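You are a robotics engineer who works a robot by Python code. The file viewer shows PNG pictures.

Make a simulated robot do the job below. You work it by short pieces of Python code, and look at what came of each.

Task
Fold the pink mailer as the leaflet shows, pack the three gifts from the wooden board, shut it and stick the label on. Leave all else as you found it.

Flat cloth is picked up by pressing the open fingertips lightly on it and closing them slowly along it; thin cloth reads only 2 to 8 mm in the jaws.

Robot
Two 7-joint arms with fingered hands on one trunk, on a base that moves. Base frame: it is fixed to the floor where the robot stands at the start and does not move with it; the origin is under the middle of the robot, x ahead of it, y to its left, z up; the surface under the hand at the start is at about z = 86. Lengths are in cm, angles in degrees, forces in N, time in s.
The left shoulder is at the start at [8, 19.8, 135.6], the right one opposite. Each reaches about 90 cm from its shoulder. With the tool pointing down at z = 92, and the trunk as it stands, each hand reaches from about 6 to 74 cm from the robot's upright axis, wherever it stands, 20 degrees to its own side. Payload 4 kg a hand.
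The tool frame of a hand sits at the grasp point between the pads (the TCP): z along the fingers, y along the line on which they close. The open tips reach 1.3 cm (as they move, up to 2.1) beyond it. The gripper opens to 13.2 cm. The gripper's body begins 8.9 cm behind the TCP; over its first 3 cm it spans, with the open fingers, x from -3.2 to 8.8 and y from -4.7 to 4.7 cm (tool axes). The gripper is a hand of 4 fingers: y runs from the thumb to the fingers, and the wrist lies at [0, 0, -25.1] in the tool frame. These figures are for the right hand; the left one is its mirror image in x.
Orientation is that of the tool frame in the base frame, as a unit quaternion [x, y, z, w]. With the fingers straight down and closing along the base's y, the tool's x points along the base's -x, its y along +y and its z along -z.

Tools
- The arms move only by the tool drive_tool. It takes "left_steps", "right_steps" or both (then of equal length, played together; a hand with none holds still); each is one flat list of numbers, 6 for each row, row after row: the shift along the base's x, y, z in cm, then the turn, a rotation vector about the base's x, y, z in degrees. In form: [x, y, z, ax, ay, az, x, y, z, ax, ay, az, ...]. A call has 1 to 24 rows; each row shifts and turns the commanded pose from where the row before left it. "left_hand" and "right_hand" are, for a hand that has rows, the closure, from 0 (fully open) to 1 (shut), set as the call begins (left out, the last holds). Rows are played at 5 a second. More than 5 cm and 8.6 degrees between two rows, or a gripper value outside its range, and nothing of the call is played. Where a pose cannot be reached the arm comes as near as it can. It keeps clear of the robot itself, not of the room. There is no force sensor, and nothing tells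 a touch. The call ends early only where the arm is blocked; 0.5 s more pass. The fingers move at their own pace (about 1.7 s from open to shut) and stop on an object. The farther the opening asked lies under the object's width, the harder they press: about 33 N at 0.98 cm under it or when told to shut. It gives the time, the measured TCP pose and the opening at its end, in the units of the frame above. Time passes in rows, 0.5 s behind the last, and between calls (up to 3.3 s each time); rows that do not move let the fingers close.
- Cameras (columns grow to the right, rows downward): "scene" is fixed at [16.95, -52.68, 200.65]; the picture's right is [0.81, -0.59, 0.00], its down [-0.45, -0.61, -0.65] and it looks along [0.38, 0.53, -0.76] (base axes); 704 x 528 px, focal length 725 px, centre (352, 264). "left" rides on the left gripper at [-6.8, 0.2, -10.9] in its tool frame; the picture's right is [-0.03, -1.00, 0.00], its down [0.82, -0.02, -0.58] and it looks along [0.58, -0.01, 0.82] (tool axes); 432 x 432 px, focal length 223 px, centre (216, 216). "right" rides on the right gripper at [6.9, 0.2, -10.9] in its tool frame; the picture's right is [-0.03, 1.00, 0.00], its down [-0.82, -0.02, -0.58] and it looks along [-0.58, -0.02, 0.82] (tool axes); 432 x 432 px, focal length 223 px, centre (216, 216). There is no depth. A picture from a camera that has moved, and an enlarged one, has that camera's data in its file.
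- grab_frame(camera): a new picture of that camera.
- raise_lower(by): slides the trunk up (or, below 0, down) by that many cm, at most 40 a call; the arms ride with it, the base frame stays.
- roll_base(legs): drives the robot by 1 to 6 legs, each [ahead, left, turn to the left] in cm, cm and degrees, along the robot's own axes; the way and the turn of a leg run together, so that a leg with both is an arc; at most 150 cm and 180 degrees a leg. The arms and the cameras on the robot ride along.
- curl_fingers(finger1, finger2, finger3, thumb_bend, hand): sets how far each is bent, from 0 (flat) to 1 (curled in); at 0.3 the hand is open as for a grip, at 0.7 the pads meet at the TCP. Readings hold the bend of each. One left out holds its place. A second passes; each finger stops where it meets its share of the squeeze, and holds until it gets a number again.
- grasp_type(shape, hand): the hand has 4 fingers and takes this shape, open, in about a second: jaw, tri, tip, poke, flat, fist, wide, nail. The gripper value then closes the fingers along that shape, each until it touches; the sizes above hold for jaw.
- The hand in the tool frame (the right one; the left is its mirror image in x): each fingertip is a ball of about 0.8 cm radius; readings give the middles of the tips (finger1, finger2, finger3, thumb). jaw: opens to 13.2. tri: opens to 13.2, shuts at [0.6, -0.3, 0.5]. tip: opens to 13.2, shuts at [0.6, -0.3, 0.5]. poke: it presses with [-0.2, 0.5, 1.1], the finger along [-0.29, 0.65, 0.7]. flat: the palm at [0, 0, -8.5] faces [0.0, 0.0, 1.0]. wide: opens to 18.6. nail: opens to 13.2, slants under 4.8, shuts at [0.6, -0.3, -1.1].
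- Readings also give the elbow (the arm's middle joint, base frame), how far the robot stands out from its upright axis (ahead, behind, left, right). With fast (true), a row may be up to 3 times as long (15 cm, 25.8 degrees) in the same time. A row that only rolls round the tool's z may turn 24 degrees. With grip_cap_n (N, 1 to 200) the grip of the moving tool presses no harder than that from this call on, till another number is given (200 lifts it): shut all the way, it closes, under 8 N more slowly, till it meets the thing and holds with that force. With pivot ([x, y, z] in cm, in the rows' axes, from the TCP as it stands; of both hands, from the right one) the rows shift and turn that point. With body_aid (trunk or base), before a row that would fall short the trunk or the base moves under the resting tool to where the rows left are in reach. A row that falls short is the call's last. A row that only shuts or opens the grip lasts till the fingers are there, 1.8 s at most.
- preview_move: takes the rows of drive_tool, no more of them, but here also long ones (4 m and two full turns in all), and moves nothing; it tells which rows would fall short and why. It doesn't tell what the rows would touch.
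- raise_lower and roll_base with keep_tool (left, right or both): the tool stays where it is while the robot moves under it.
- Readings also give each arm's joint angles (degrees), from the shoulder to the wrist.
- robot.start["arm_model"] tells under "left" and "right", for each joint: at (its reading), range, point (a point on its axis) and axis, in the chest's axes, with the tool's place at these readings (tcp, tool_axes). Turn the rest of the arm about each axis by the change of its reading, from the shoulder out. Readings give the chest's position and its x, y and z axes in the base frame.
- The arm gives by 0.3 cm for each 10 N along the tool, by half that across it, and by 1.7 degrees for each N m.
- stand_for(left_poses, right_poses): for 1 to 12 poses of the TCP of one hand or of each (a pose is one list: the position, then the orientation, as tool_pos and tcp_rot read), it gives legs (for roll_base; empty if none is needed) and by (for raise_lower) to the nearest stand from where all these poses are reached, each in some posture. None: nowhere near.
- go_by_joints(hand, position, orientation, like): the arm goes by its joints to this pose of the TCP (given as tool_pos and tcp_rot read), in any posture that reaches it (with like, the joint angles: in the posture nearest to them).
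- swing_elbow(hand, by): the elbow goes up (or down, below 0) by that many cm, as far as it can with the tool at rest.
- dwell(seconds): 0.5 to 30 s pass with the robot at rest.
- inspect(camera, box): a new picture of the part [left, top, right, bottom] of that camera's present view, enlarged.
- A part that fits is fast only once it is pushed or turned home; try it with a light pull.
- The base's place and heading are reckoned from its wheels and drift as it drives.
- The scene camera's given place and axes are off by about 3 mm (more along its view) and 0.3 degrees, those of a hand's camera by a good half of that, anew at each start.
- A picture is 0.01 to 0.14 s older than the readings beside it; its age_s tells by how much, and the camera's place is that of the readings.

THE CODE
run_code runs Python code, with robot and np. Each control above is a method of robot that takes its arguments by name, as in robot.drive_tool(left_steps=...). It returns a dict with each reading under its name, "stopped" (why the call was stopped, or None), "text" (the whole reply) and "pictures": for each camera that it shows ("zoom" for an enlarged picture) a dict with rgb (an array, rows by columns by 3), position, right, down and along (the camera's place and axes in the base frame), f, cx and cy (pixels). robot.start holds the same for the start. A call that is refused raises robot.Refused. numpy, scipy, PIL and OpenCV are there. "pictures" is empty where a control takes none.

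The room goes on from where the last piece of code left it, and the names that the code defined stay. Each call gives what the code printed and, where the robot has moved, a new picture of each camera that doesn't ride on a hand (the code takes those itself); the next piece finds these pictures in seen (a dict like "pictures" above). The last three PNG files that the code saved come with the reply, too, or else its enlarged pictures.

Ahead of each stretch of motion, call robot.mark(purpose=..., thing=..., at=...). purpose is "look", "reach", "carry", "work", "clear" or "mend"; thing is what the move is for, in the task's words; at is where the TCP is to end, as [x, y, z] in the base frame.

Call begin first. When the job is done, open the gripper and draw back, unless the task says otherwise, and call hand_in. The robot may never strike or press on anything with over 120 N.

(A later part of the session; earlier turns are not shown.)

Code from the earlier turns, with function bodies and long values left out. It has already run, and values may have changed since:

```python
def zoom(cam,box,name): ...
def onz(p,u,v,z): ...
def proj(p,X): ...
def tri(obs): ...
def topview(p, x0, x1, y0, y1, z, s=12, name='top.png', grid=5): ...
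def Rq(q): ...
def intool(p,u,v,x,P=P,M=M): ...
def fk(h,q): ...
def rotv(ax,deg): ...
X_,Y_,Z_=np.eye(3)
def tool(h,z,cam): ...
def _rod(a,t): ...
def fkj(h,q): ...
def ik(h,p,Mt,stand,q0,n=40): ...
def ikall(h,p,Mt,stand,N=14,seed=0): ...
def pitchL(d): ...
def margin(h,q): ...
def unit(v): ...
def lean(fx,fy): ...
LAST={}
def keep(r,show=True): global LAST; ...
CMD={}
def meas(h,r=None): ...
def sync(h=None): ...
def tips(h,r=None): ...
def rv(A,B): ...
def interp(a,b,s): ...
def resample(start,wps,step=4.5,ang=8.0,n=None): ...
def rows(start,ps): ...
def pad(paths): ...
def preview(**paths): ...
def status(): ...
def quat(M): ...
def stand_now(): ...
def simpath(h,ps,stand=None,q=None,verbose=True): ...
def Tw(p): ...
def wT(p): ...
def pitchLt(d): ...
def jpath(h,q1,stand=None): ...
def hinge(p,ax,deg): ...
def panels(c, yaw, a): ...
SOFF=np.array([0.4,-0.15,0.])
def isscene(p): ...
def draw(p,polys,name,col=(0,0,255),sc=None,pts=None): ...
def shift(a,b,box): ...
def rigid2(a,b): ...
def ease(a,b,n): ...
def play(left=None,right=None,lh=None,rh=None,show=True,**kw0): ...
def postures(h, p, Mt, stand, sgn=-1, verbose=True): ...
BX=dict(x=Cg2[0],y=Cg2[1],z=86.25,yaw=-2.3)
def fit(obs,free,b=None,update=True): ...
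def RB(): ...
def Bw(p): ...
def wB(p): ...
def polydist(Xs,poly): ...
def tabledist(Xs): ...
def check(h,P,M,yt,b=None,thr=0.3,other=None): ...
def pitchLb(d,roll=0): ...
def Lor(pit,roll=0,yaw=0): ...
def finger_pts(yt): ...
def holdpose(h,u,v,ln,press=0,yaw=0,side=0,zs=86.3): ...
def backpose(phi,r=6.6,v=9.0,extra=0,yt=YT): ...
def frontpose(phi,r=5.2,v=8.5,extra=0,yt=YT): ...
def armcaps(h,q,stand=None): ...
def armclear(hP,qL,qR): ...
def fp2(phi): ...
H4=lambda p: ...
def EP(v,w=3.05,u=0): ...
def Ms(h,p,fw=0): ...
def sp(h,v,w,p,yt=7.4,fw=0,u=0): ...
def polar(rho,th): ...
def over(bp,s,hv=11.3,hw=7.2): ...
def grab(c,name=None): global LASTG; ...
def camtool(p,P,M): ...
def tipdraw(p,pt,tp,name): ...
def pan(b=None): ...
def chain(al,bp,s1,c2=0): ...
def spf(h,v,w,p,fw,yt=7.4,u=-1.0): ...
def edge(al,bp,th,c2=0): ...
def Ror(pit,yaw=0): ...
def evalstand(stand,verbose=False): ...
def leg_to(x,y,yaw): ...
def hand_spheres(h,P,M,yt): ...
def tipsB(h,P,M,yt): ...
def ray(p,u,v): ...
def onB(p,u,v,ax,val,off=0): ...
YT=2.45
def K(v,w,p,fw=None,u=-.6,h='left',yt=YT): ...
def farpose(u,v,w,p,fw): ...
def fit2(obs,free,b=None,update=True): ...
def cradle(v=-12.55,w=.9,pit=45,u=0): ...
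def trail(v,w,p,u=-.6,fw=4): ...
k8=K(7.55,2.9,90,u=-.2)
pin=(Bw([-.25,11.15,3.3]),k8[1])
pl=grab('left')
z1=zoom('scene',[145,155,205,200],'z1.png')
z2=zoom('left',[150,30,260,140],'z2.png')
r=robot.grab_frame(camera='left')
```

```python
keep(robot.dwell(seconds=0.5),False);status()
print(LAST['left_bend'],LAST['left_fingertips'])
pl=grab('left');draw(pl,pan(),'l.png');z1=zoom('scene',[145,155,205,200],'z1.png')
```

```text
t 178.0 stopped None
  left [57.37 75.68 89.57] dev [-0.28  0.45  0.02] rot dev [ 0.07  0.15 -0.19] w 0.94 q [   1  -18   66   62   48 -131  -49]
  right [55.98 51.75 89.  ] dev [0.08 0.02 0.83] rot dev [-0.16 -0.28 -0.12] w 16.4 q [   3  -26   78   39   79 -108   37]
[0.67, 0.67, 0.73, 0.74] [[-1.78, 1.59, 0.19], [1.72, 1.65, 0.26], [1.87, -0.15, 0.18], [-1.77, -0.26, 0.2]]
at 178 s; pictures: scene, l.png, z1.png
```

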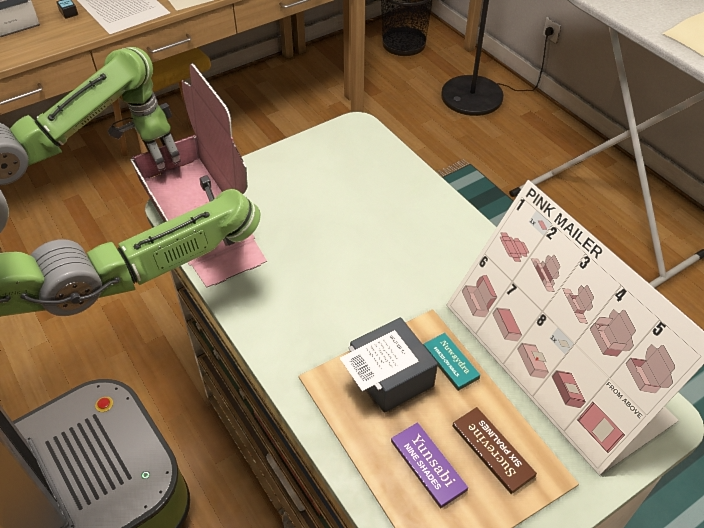

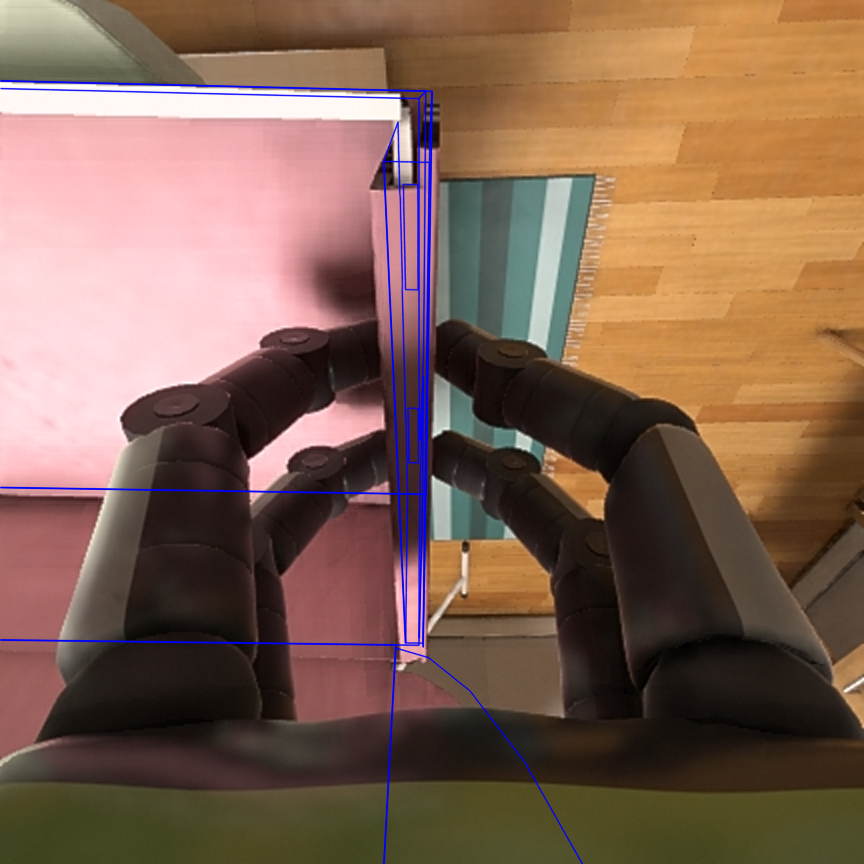

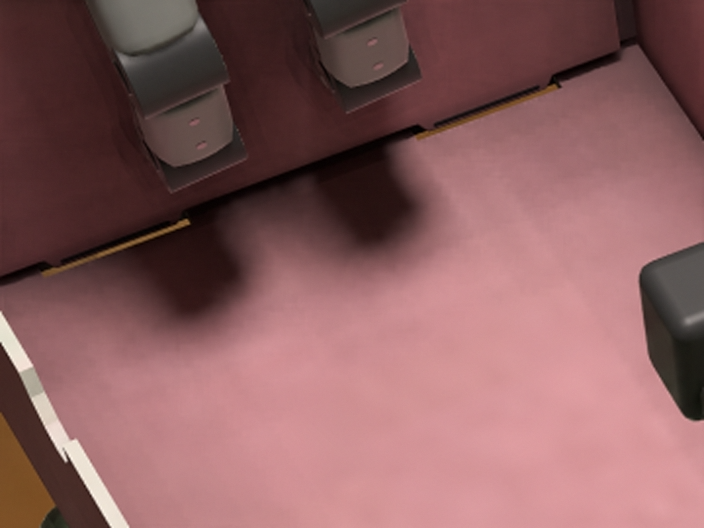

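```python
pin2=(Bw([-.35,11.35,2.3]),pin[1])
robot.mark(purpose='work',thing='left inner wall of the pink mailer',at=[float(x) for x in pin2[0]])
r=play(left=[interp(pin,pin2,s) for s in (.35,.7,1,1)])
print(LAST['left_bend'],LAST['left_fingertips']);print([l for l in r['text'].split('\n') if not l.startswith(('left','right'))])
pl=grab('left');draw(pl,pan(),'l.png');z1=zoom('scene',[145,155,205,200],'z1.png')
```

```text
t 178.9 stopped None
  left [57.5  75.69 89.24] dev [-0.07  0.26  0.69] rot dev [-0.17 -0.31 -0.44] w 1.0 q [   1  -17   65   62   48 -130  -50]
  right [55.93 51.75 89.  ] dev [0.03 0.02 0.83] rot dev [-0.16 -0.19  0.09] w 16.45 q [   3  -25   78   39   79 -108   37]
[0.66, 0.67, 0.73, 0.73] [[-1.78, 1.59, 0.19], [1.72, 1.65, 0.26], [1.87, -0.15, 0.18], [-1.77, -0.26, 0.2]]
['clock: 178.9', 'trunk travel left (down, up): [-72.8, 11.2]', 'robot x, y, heading: [7.06, 55.58, 0.3]', 'stands out: [58.6, 27.5, 27.5, 27.5]', 'chest position: [7.12, 55.33, 132.3]', 'chest axes: [[1.0, 0.0075, 0.0008], [-0.0075, 1.0, -0.0001], [-0.0008, 0.0001, 1.0]]']
at 179 s; pictures: scene, l.png, z1.png
```

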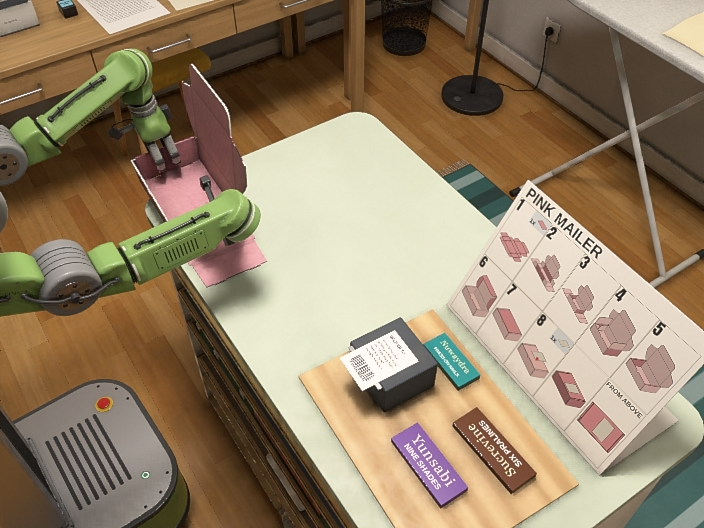

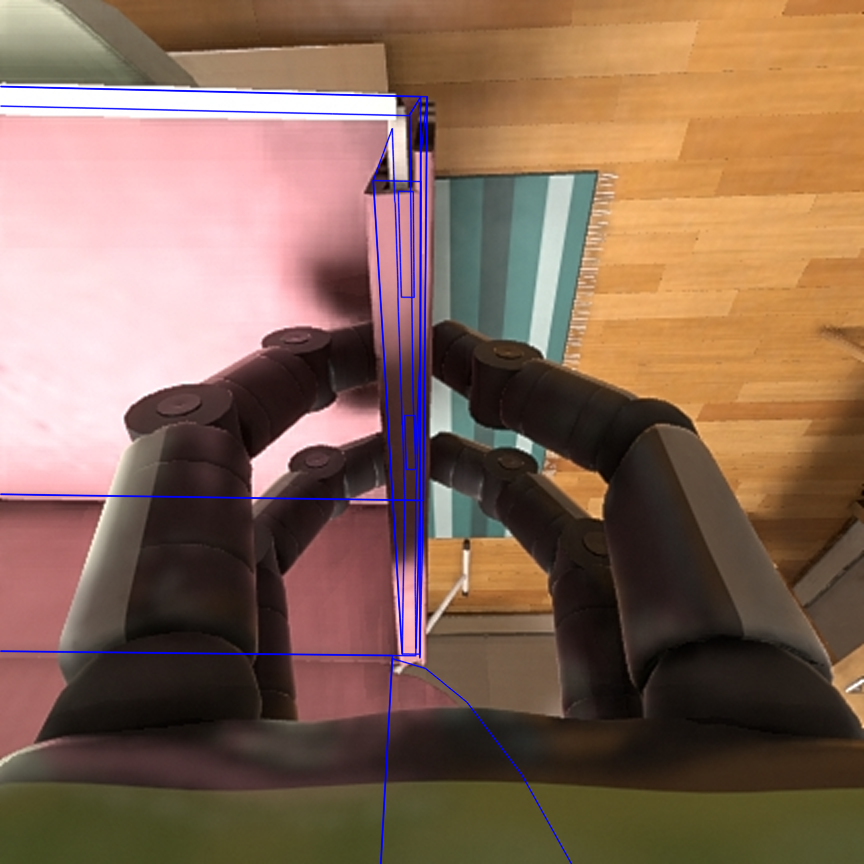

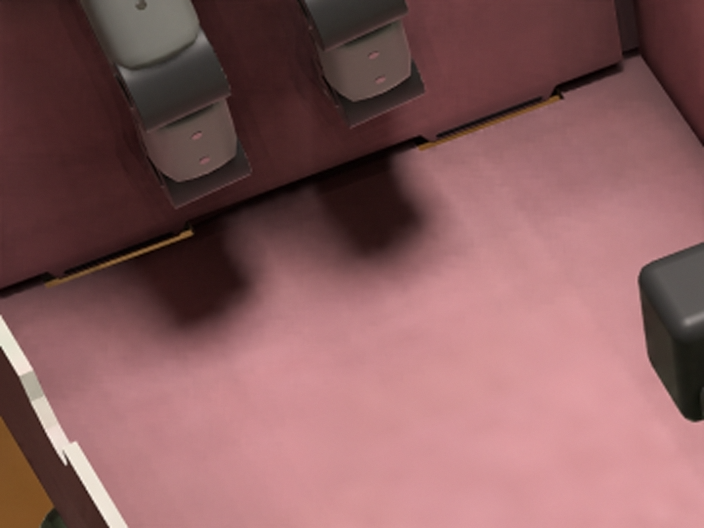

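```python
def trailR(v,w,p,u=0,fw=None,yt=YT):
    fw=5*np.sin(np.radians(p)) if fw is None else fw
    M=Ms('right',p,fw);return Bw([u,-v,w])-M@np.array([0,-yt,.5]),M
print('table edge in B',[wB(Tw([u,0,0])) for u in (6,17)])
Pr,Mr=CMD['right']
t0=(Pr+[0,0,1.0],Mr);t1=(Pr-Mr[:,2]*4.5+[0,0,1],Mr);t3=trailR(28,1.9,26);t2=(Bw([-.5,-26,8]),interp((Pr,Mr),t3,.85)[1])
rp=resample(CMD['right'],[t0,t1],n=3)+resample(t1,[t2,t3],3.5,8)
for a in rp: print(wB(a[0]),check('right',*a,5,thr=.8),'wrist',a[0]-25*a[1][:,2])
Q=simpath('right',rp+resample(t3,[trailR(23.3,1.9,26),trailR(22,7,26),trailR(17,11,26),trailR(8.4,11.3,27),K(9.1,10.05,49,h='right'),K(7.7,8.1,70,h='right'),K(7.5,3,90,h='right')]));print(np.round(Q[::2]).astype(int))
print(tipsB('right',*t3,YT))
preview(right=rp)
```

```text
table edge in B [array([-4.3 ,  5.43, -0.1 ]), array([ 6.69,  6.01, -0.1 ])]
[  0.18 -12.99   3.51] fc-_shaft/efR -0.8, fc-_tip/efR -0.2, fc+_shaft/ebR -0.7, fc+_tip/ebR -0.1 wrist [ 54.34  33.53 107.43]
[  0.19 -14.29   4.8 ] fc-_shaft/efR 0.2, fc-_tip/efR -0.4, fc+_shaft/ebR 0.2, fc+_tip/ebR -0.4 wrist [ 54.22  32.24 108.73]
[  0.2  -15.59   6.1 ]  wrist [ 54.11  30.95 110.03]
[  0.13 -16.61   6.29]  wrist [ 53.37  29.62 109.83]
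[  0.06 -17.63   6.47]  wrist [ 52.69  28.25 109.56]
[ -0.01 -18.65   6.66]  wrist [ 52.1   26.85 109.24]
[ -0.08 -19.67   6.84]  wrist [ 51.6   25.42 108.87]
[ -0.14 -20.69   7.03]  wrist [ 51.19  23.98 108.47]
[ -0.21 -21.71   7.22]  wrist [ 50.88  22.53 108.03]
[ -0.28 -22.73   7.4 ]  wrist [ 50.68  21.09 107.59]
[ -0.35 -23.75   7.59]  wrist [ 50.58  19.64 107.14]
[ -0.42 -24.77   7.78]  wrist [ 50.59  18.22 106.7 ]
[ -0.49 -25.8    7.96]  wrist [ 50.69  16.81 106.28]
[ -0.32 -26.61   6.36]  wrist [ 51.14  15.62 104.1 ]
[ -0.09 -27.38   4.32] fc-_shaft/table -1.1, fc-_tip/table -1.2, fo-_shaft/table -1.0, fo-_tip/table -1.0 wrist [ 51.75  14.52 101.52]
right max err 0.00 at 13 qmin [ -26  -28   61   34   41 -140  -56] qmax [  31  -10   79   60  114 -111   43] end [ -26  -16   73   48   41 -125  -15] elbow minz 107
[[   4  -24   77   39   81 -111   39]
 [   8  -25   79   42   85 -119   43]
 [  12  -26   76   48   90 -121   28]
 [  17  -26   73   51   95 -124   12]
 [  21  -25   71   51  101 -128   -4]
 [  25  -22   70   48  107 -133  -18]
 [  29  -19   70   42  114 -139  -33]
 [  31  -10   61   34  114 -140  -54]
 [  23  -19   70   39  112 -133  -50]
 [  15  -25   77   47  109 -126  -44]
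 [   3  -25   74   53   98 -113  -43]
 [   0  -27   75   58   84 -116  -39]
 [  -7  -27   76   60   69 -119  -31]
 [ -17  -22   76   57   55 -123  -22]
 [ -26  -16   73   48   41 -125  -15]]
[[ -1.97 -25.85   6.23]
 [ -1.8  -28.     1.83]
 [  1.63 -25.85   6.37]
 [  1.8  -28.     1.97]]
every row is in reach
right fingertips at the last pose, as now bent (base frame): [[52.4, 40.9, 98.7], [56.0, 40.5, 96.4], [56.0, 34.6, 84.6], [52.3, 32.8, 82.7]]
at 179 s; pictures: scene
```

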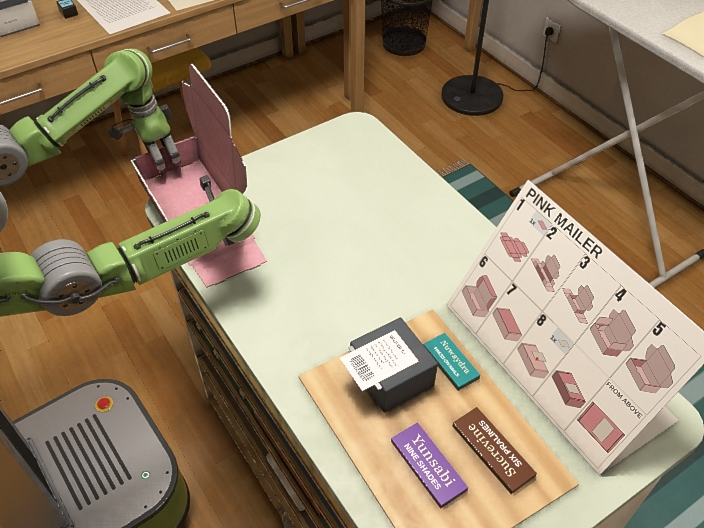

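```python
pin3=(Bw([-.35,11.45,3.15]),pin[1])
robot.mark(purpose='reach',thing='right side wall of the pink mailer',at=[float(x) for x in t3[0]])
play(left=[interp(pin2,pin3,.6),pin3],right=[CMD['right']]*2+rp[:3],show=False)
play(right=rp[3:-2],rh=0.76)
print(LAST['right_shape'],LAST['right_fingertips'],LAST['left_fingertips'])
BX.update(f=84,b=83)
pr=grab('right');draw(pr,pan(),'r.png');pl=grab('left');draw(pl,pan(),'l.png');z1=zoom('scene',[145,155,205,200],'z1.png')
```

```text
t 183.5 stopped None
  left [57.55 75.66 89.46] dev [-0.03  0.13  0.06] rot dev [-0.16  0.04 -0.44] w 0.98 q [   1  -18   66   62   49 -131  -49]
  right [53.69 38.64 94.25] dev [-0.31  0.18  0.04] rot dev [-0.19 -0.05 -0.07] w 4.51 q [  29  -22   70   46  115 -140  -30]
wide [[1.82, 3.0, 0.46], [-1.77, 3.02, 0.51], [-1.76, -3.01, 0.45], [1.77, -3.01, 0.52]] [[-1.8, 1.72, 0.09], [1.72, 1.65, 0.26], [1.87, -0.15, 0.18], [-1.77, -0.26, 0.2]]
at 184 s; pictures: scene, r.png, l.png, z1.png
```

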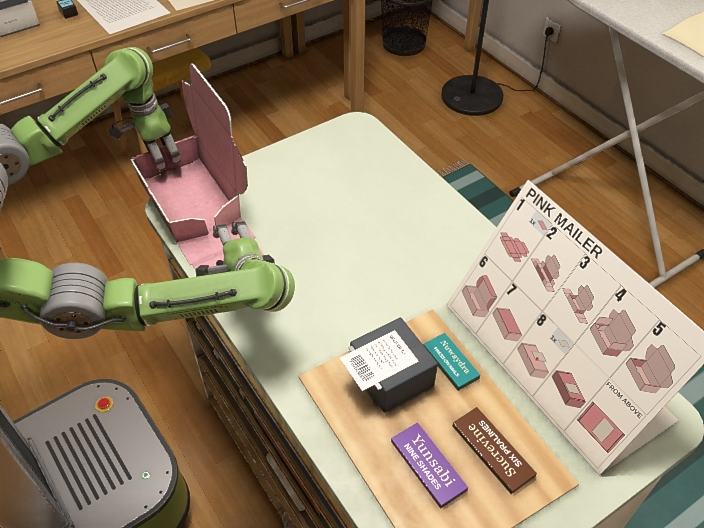

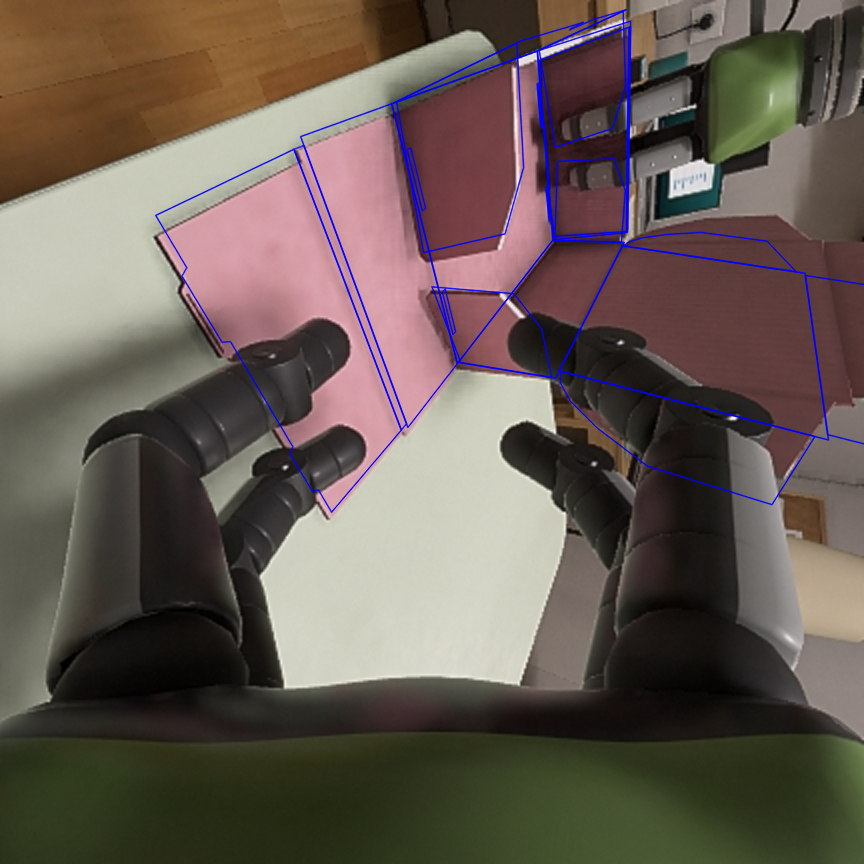

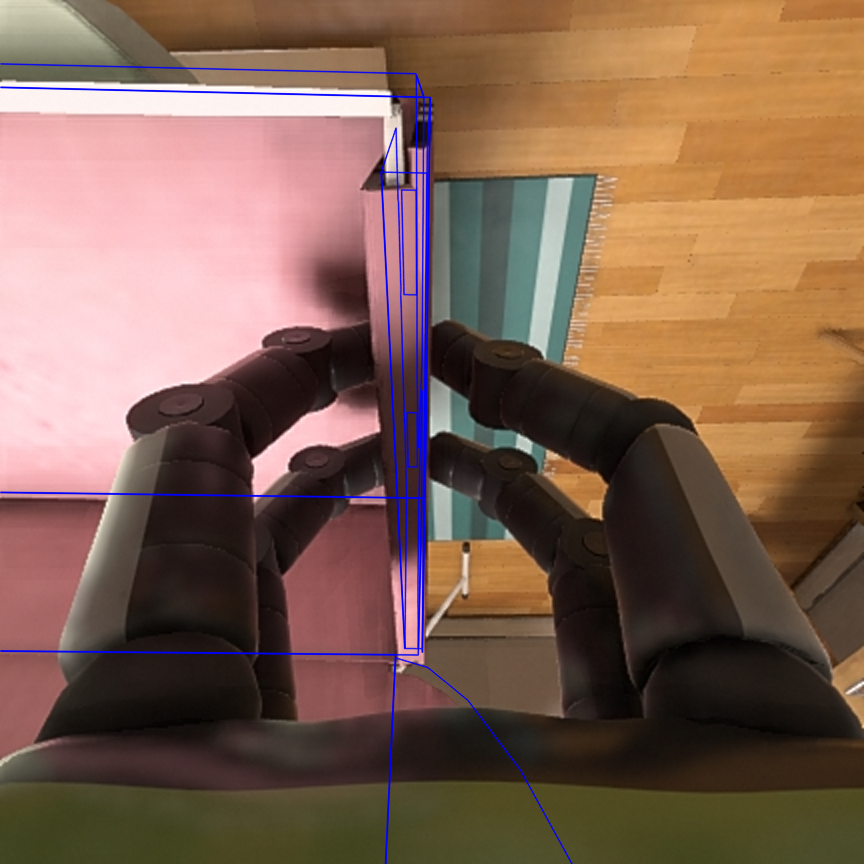

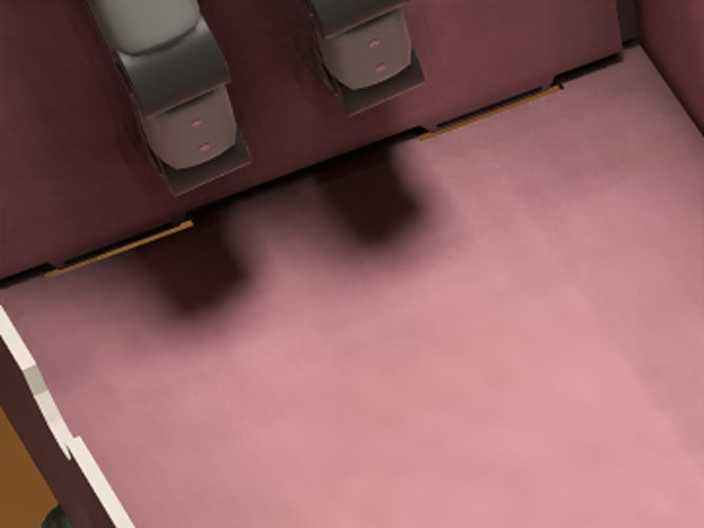

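```python
pin4=(Bw([-.35,10.95,3.25]),pin[1])
robot.mark(purpose='work',thing='left inner wall of the pink mailer',at=[float(x) for x in pin4[0]])
play(left=[pin3,interp(pin3,pin4,.6),pin4,pin4],lh=0.79)
print(LAST['left_fingertips'])
pr=grab('right');draw(pr,pan(),'r.png');pl=grab('left');draw(pl,pan(),'l.png');z1=zoom('scene',[145,155,205,200],'z1.png')
```

```text
t 185.3 stopped None
  left [57.42 75.3  89.48] dev [-0.12  0.26 -0.02] rot dev [ 0.07  0.15 -0.19] w 2.93 q [   0  -18   66   62   49 -131  -48]
  right [53.68 38.64 94.24] dev [-0.32  0.18  0.03] rot dev [-0.1  -0.07 -0.07] w 4.51 q [  29  -22   70   46  115 -140  -30]
[[-1.83, 2.33, 0.54], [1.81, 2.18, 0.48], [1.85, -2.03, 0.5], [-1.81, -2.2, 0.41]]
at 185 s; pictures: scene, r.png, l.png, z1.png
```

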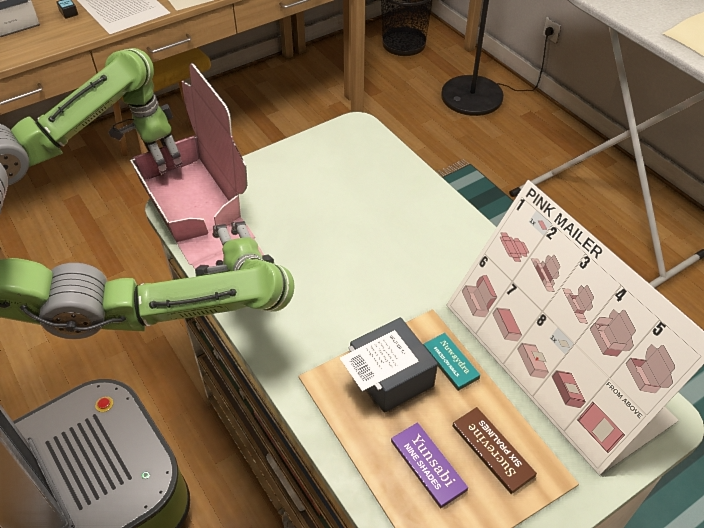

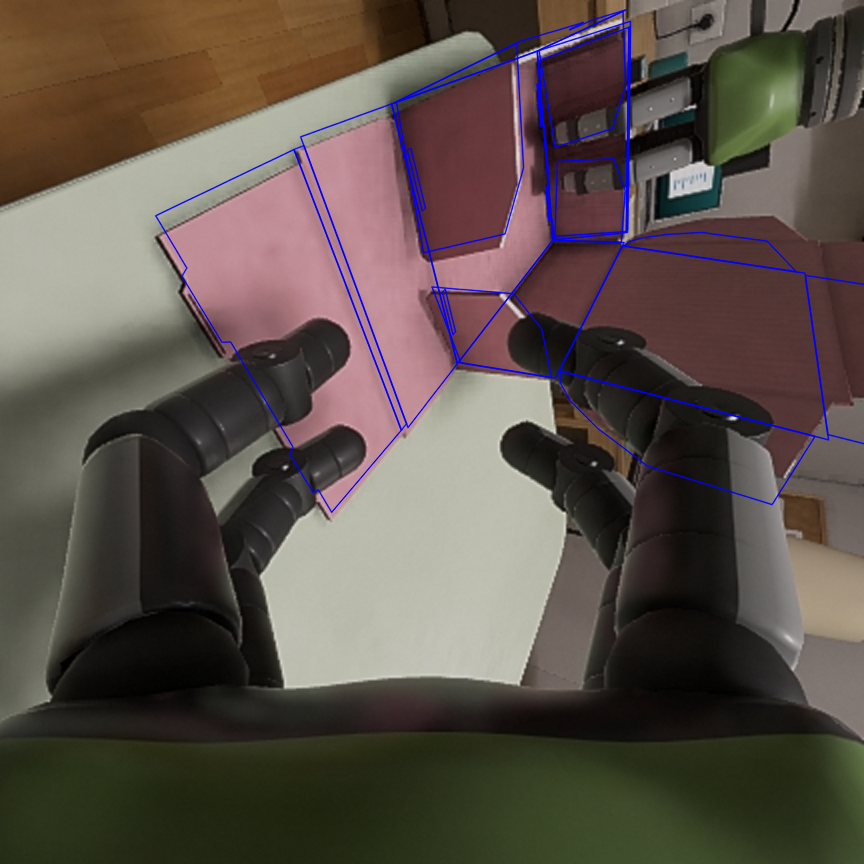

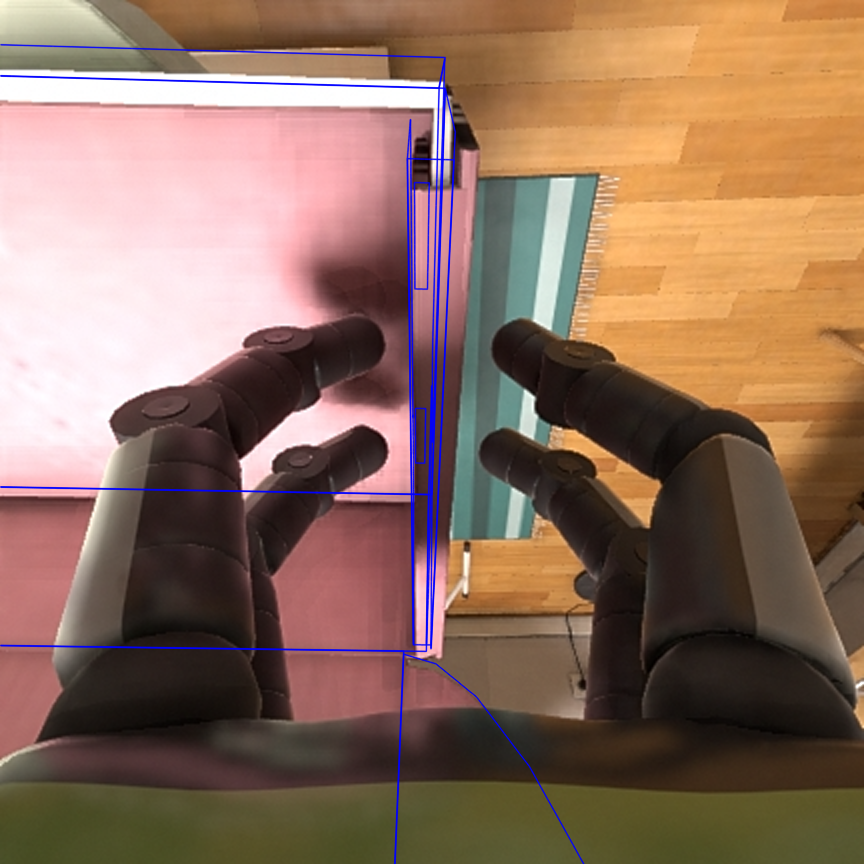

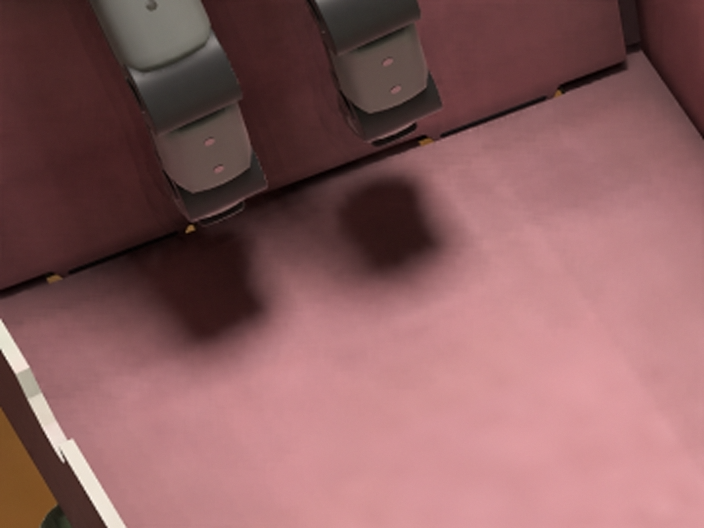

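```python
obs=[(pr,'iR',11,158,237,2),(pr,'iR',2,330,517,2),(pr,'oR',2,404,435,2),(pr,'oR',3,304,152,2),(pr,'base',0,394,117,2),(pr,'base',1,459,368,2),(pr,'f',1,516,64,2),(pr,'lid',2,836,271,2),(pl,'f',7,447,93,2),(pl,'base',(1,2),200,497,2),(pl,'oL',3,470,148,2),(pl,'oL',2,436,657,2),(pl,'b',(1,2),200,650,2)]
fit2(obs[:7]+obs[8:],['x','y','yaw','f','b'])
VE=5.75
def tiltpose(P,M,th):
    c=Bw([0,VE,-.1]);R=RB()@rotv(X_,-th)@RB().T;return c+R@(P-c),R@M
Mt=Ms('left',90,4)
up=(Bw([-.2,11.2,10.0]),Mt);top=(Bw([-.2,11.25,8.45]),Mt)
t3=trailR(28,1.9,26)
robot.mark(purpose='work',thing='pink mailer',at=[float(x) for x in tiltpose(*top,6)[0]])
play(left=ease(CMD['left'],up,4),right=resample(CMD['right'],[t3],n=4),rh=0.828,show=False)
play(left=[up,up,interp(up,top,.5),top]+[tiltpose(*top,a) for a in (2,4,6)],lh=1.0)
print(LAST['right_fingertips'],LAST['left_fingertips'],wB(tips('right')))
pr=grab('right');draw(pr,pan(),'r.png');pl=grab('left');draw(pl,pan(),'l.png')
```

```text
{'x': 57.19, 'y': 64.17, 'yaw': -4.68, 'f': 85.31, 'b': 84.6} res mm [ 5.  -0.6  4.   0.2  4.8 -1.7  1.5 -0.1  0.4 -1.5  0.5 -0.3  4.6 -2.9 -1.1  0.4  1.2 -4.3  0.5  0.1 -1.8  0. ]
t 189.4 stopped None
  left [58.07 76.37 94.18] dev [0.09 0.11 0.1 ] rot dev [-0.14  0.31 -0.15] w 0.03 q [   5  -16   77   52   62 -142  -43]
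  right [54.65 37.14 90.78] dev [-0.22  0.24  0.21] rot dev [0.01 0.15 0.16] w 3.1 q [  30  -10   57   40  117 -143  -50]
[[1.82, 2.34, 0.48], [-1.84, 2.35, 0.5], [-1.83, -2.39, 0.5], [1.84, -2.42, 0.5]] [[-1.82, 0.56, 0.45], [1.74, 0.47, 0.43], [1.77, -0.48, 0.42], [-1.84, -0.29, 0.37]] [[ -2.22 -25.7    6.36]
 [  1.44 -25.67   6.49]
 [  1.58 -27.75   2.23]
 [ -2.08 -27.77   2.07]]
at 189 s; pictures: scene, r.png, l.png
```

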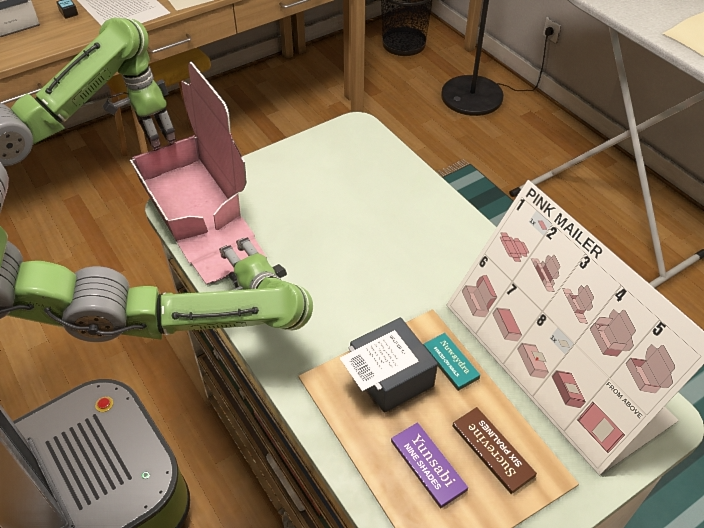

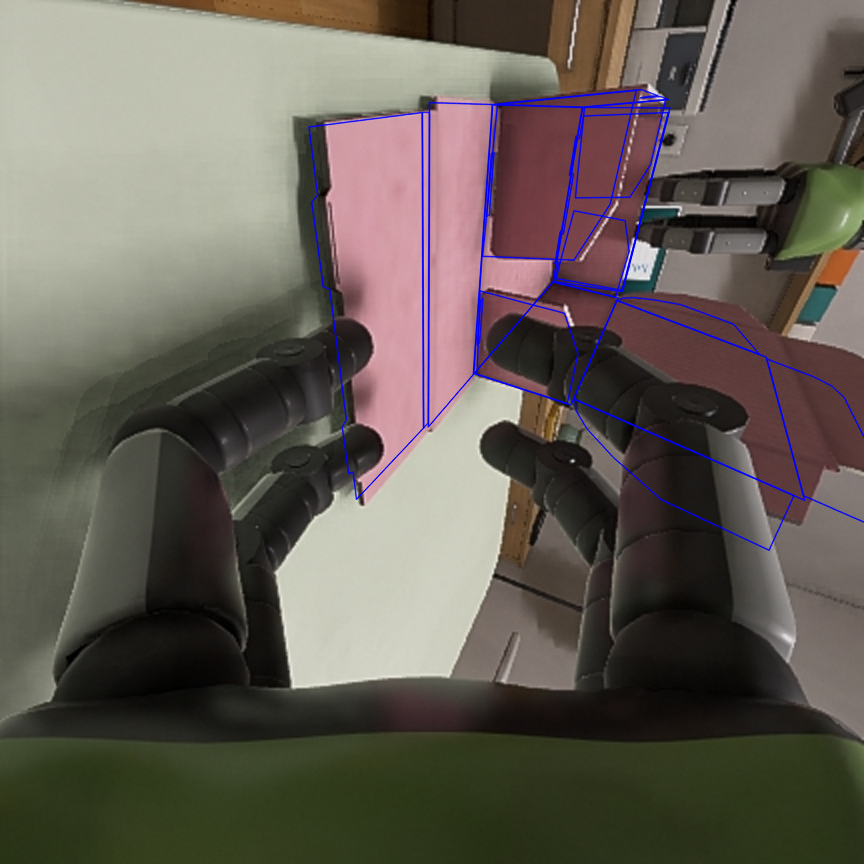

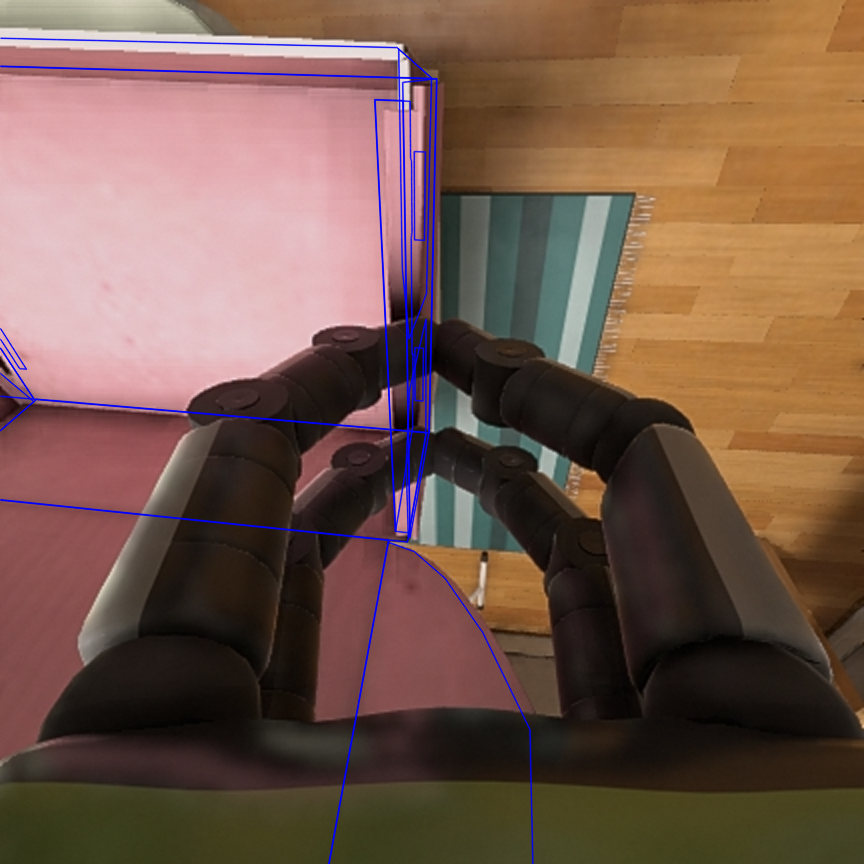

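```python
P,M=CMD['left'];tp2=(P+RB()@np.array([0,.3,-.7]),M)
play(left=[interp((P,M),tp2,s) for s in (.35,.7,1)])
pr=grab('right');draw(pr,pan(),'r.png');pl=grab('left');draw(pl,pan(),'l.png')
```

```text
t 190.2 stopped None
  left [57.9  76.64 93.46] dev [-0.11  0.08  0.08] rot dev [ 0.09  0.3  -0.14] w 0.03 q [   6  -16   76   52   62 -141  -44]
  right [54.64 37.14 90.79] dev [-0.23  0.24  0.22] rot dev [0.01 0.15 0.16] w 3.1 q [  30  -10   57   40  117 -143  -50]
at 190 s; pictures: scene, r.png, l.png
```

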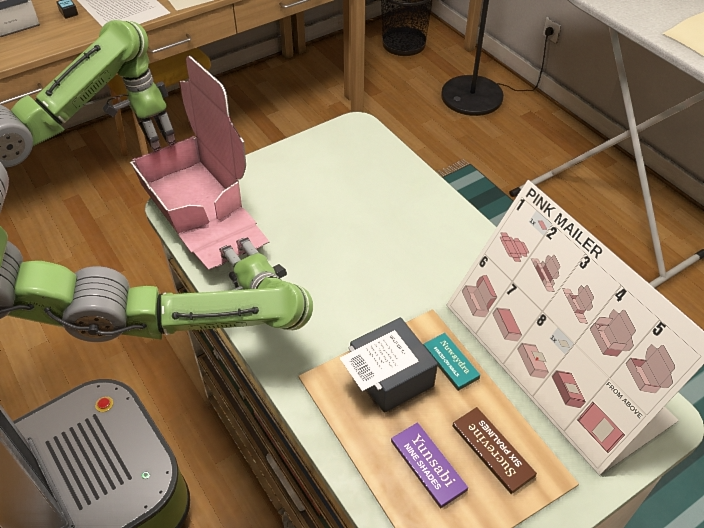

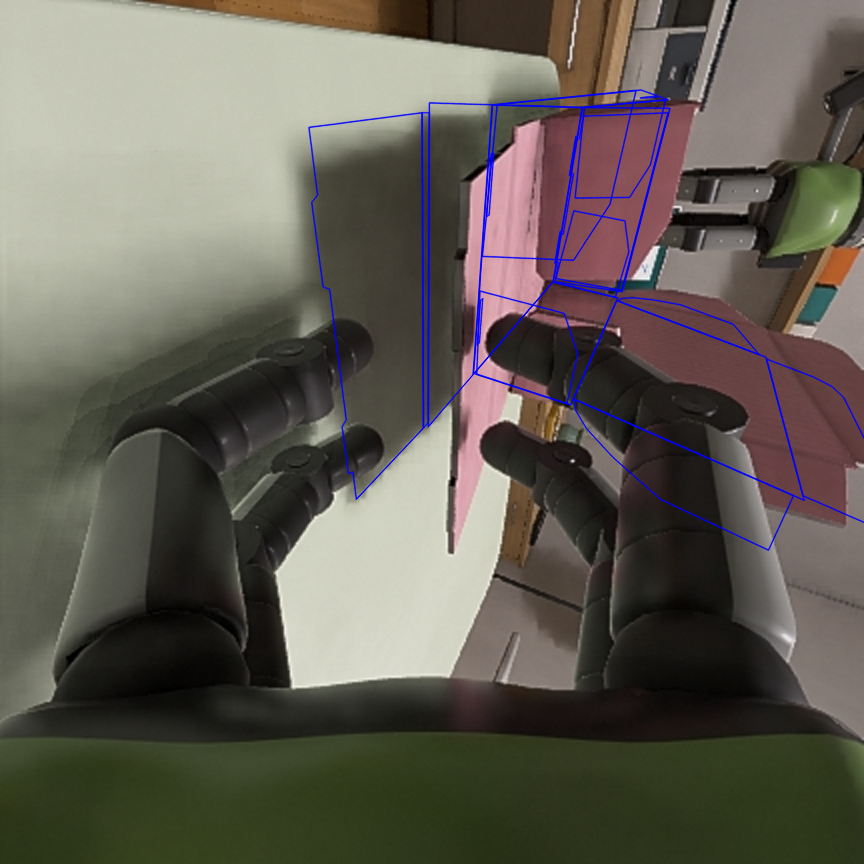

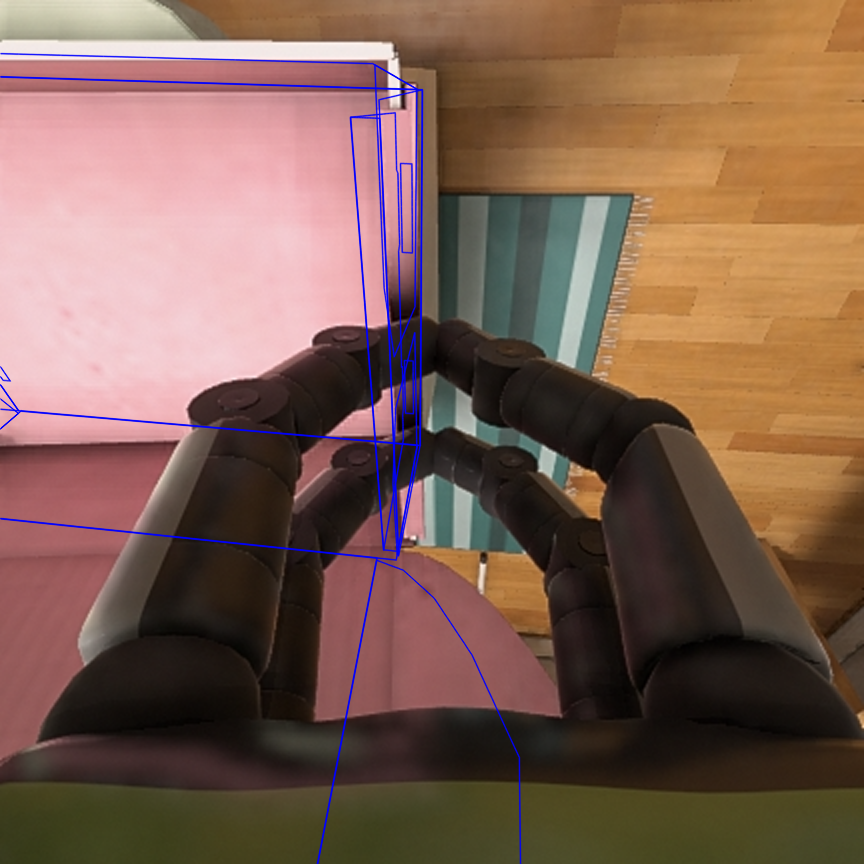

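```python
z1=zoom('scene',[120,130,300,290],'z1.png')
```

```text
at 190 s; pictures: z1.png
```

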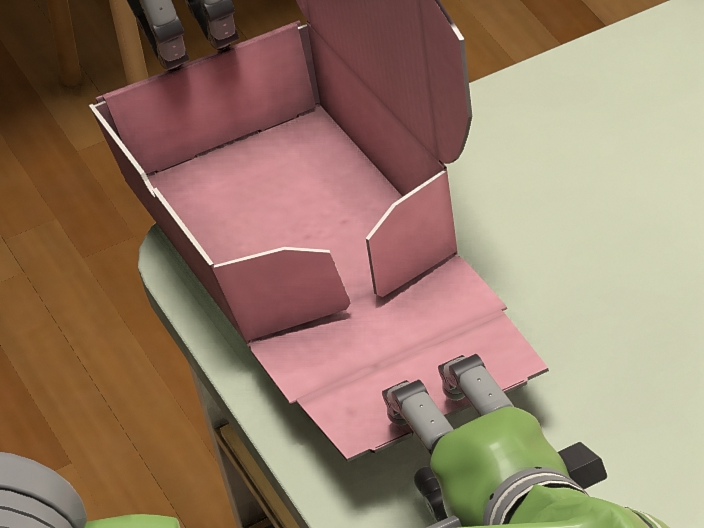

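```python
def tri2(obs):
    A_=np.zeros((3,3));b_=np.zeros(3)
    for p,u,v in obs:
        o,d=ray(p,u,v);o=o+(SOFF if isscene(p) else 0);M=np.eye(3)-np.outer(d,d);A_+=M;b_+=M@o
    X=np.linalg.solve(A_,b_)
    return X,[round(float(np.linalg.norm(np.cross(X-ray(p,u,v)[0]-(SOFF if isscene(p) else 0),ray(p,u,v)[1]))),2) for p,u,v in obs]
for a,b in [((349,458),(469,181)),((548,370),(452,551)),((250,343),(541,119))]:
    X,e=tri2([(z1,*a),(pr,b[0]/2,b[1]/2)]);print(wB(X),e)
```

```text
[ -6.02 -26.13   4.86] [0.07, 0.07]
[  7.35 -25.93   4.83] [0.03, 0.03]
[ -6.99 -12.14   2.68] [0.06, 0.06]
at 190 s; pictures: none, as the robot has not moved
```

```python
t4=trailR(23.9,2.6,26,u=.6)
robot.mark(purpose='reach',thing='right side wall of the pink mailer',at=[float(x) for x in t4[0]])
def holdL(u,v,press,pit=75,fw=5):
    M=Ms('left',pit,fw);return Bw([u,v,.95+.25-press])-M@np.array([0,0,.45]),M
h0=holdL(0,0.5,-3.5);h1=holdL(0,.5,0);h2=holdL(0,.5,1.0)
P,M=CMD['left'];la=(P+[0,-.3,1.6],M);lb=(Bw([0,7,9.8]),Ms('left',80,5))
lp=[CMD['left']]*3+[interp((P,M),la,.3),interp((P,M),la,.6),la]+resample(la,[lb,h0],3,6)+ease(h0,h1,4)+[interp(h1,h2,.5),h2]
for a in lp[5:]: print(wB(a[0]),check('left',*a,.7,thr=.5))
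play(left=lp,right=ease(CMD['right'],t4,4))
print(wB(tips('right')),wB(tips('left')))
BX.update(oR=10)
pr=grab('right');draw(pr,pan(),'r.png');pl=grab('left');draw(pl,pan(),'l.png');z1=zoom('scene',[120,130,300,290],'z1.png')
```

```text
[-0.18 12.11  8.73] fc+_tip/oL 0.4, fc+_tip/sL 0.4, fc+_tip/iL 0.5
[-0.09  9.54  9.27] 
[-0.    6.98  9.78] 
[-0.01  4.86  8.23] 
[-0.03  2.74  6.68] 
[-0.04  0.62  5.13] 
[-0.04  0.62  4.42] 
[-0.04  0.62  3.38] 
[-0.04  0.62  2.34] 
[-0.04  0.62  1.63] fo-_tip/base 0.2, fc+_tip/base 0.3, fc-_shaft/base 0.3, fc-_tip/base -0.1, fo-_tip/table 0.4, fc+_tip/table 0.5, fc-_shaft/table 0.5, fc-_tip/table 0.1
[-0.04  0.62  1.13] fo+_tip/base 0.1, fo-_shaft/base 0.1, fo-_tip/base -0.3, fc+_tip/base -0.2, fc-_shaft/base -0.2, fc-_tip/base -0.6, fo+_tip/table 0.3, fo-_shaft/table 0.3, fo-_tip/table -0.1, fc+_tip/table -0.0, fc-_shaft/table -0.0, fc-_tip/table -0.4
[-0.04  0.62  0.63] fo+_shaft/base 0.3, fo+_tip/base -0.4, fo-_shaft/base -0.4, fo-_tip/base -0.8, fc+_shaft/base 0.0, fc+_tip/base -0.7, fc-_shaft/base -0.7, fc-_tip/base -0.7, fo+_shaft/table 0.5, fo+_tip/table -0.2, fo-_shaft/table -0.2, fo-_tip/table -0.6, fc+_shaft/table 0.2, fc+_tip/table -0.5, fc-_shaft/table -0.5, fc-_tip/table -0.9
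t 194.5 stopped None
  left [57.3  65.15 87.74] dev [0.09 0.36 0.86] rot dev [-0.09  0.32 -0.15] w 0.03 q [  -5  -16   66   55   58 -124  -44]
  right [55.47 41.08 91.34] dev [-0.33  0.14  0.07] rot dev [0.01 0.15 0.16] w 3.09 q [  25  -12   59   43  113 -135  -51]
[[ -1.73 -21.71   6.92]
 [  1.93 -21.67   7.05]
 [  2.02 -23.65   2.75]
 [ -1.59 -23.77   2.63]] [[-1.75  0.22  1.03]
 [ 1.78  0.41  1.34]
 [ 1.84  1.33  1.11]
 [-1.72  1.09  0.99]]
at 195 s; pictures: scene, r.png, l.png, z1.png
```

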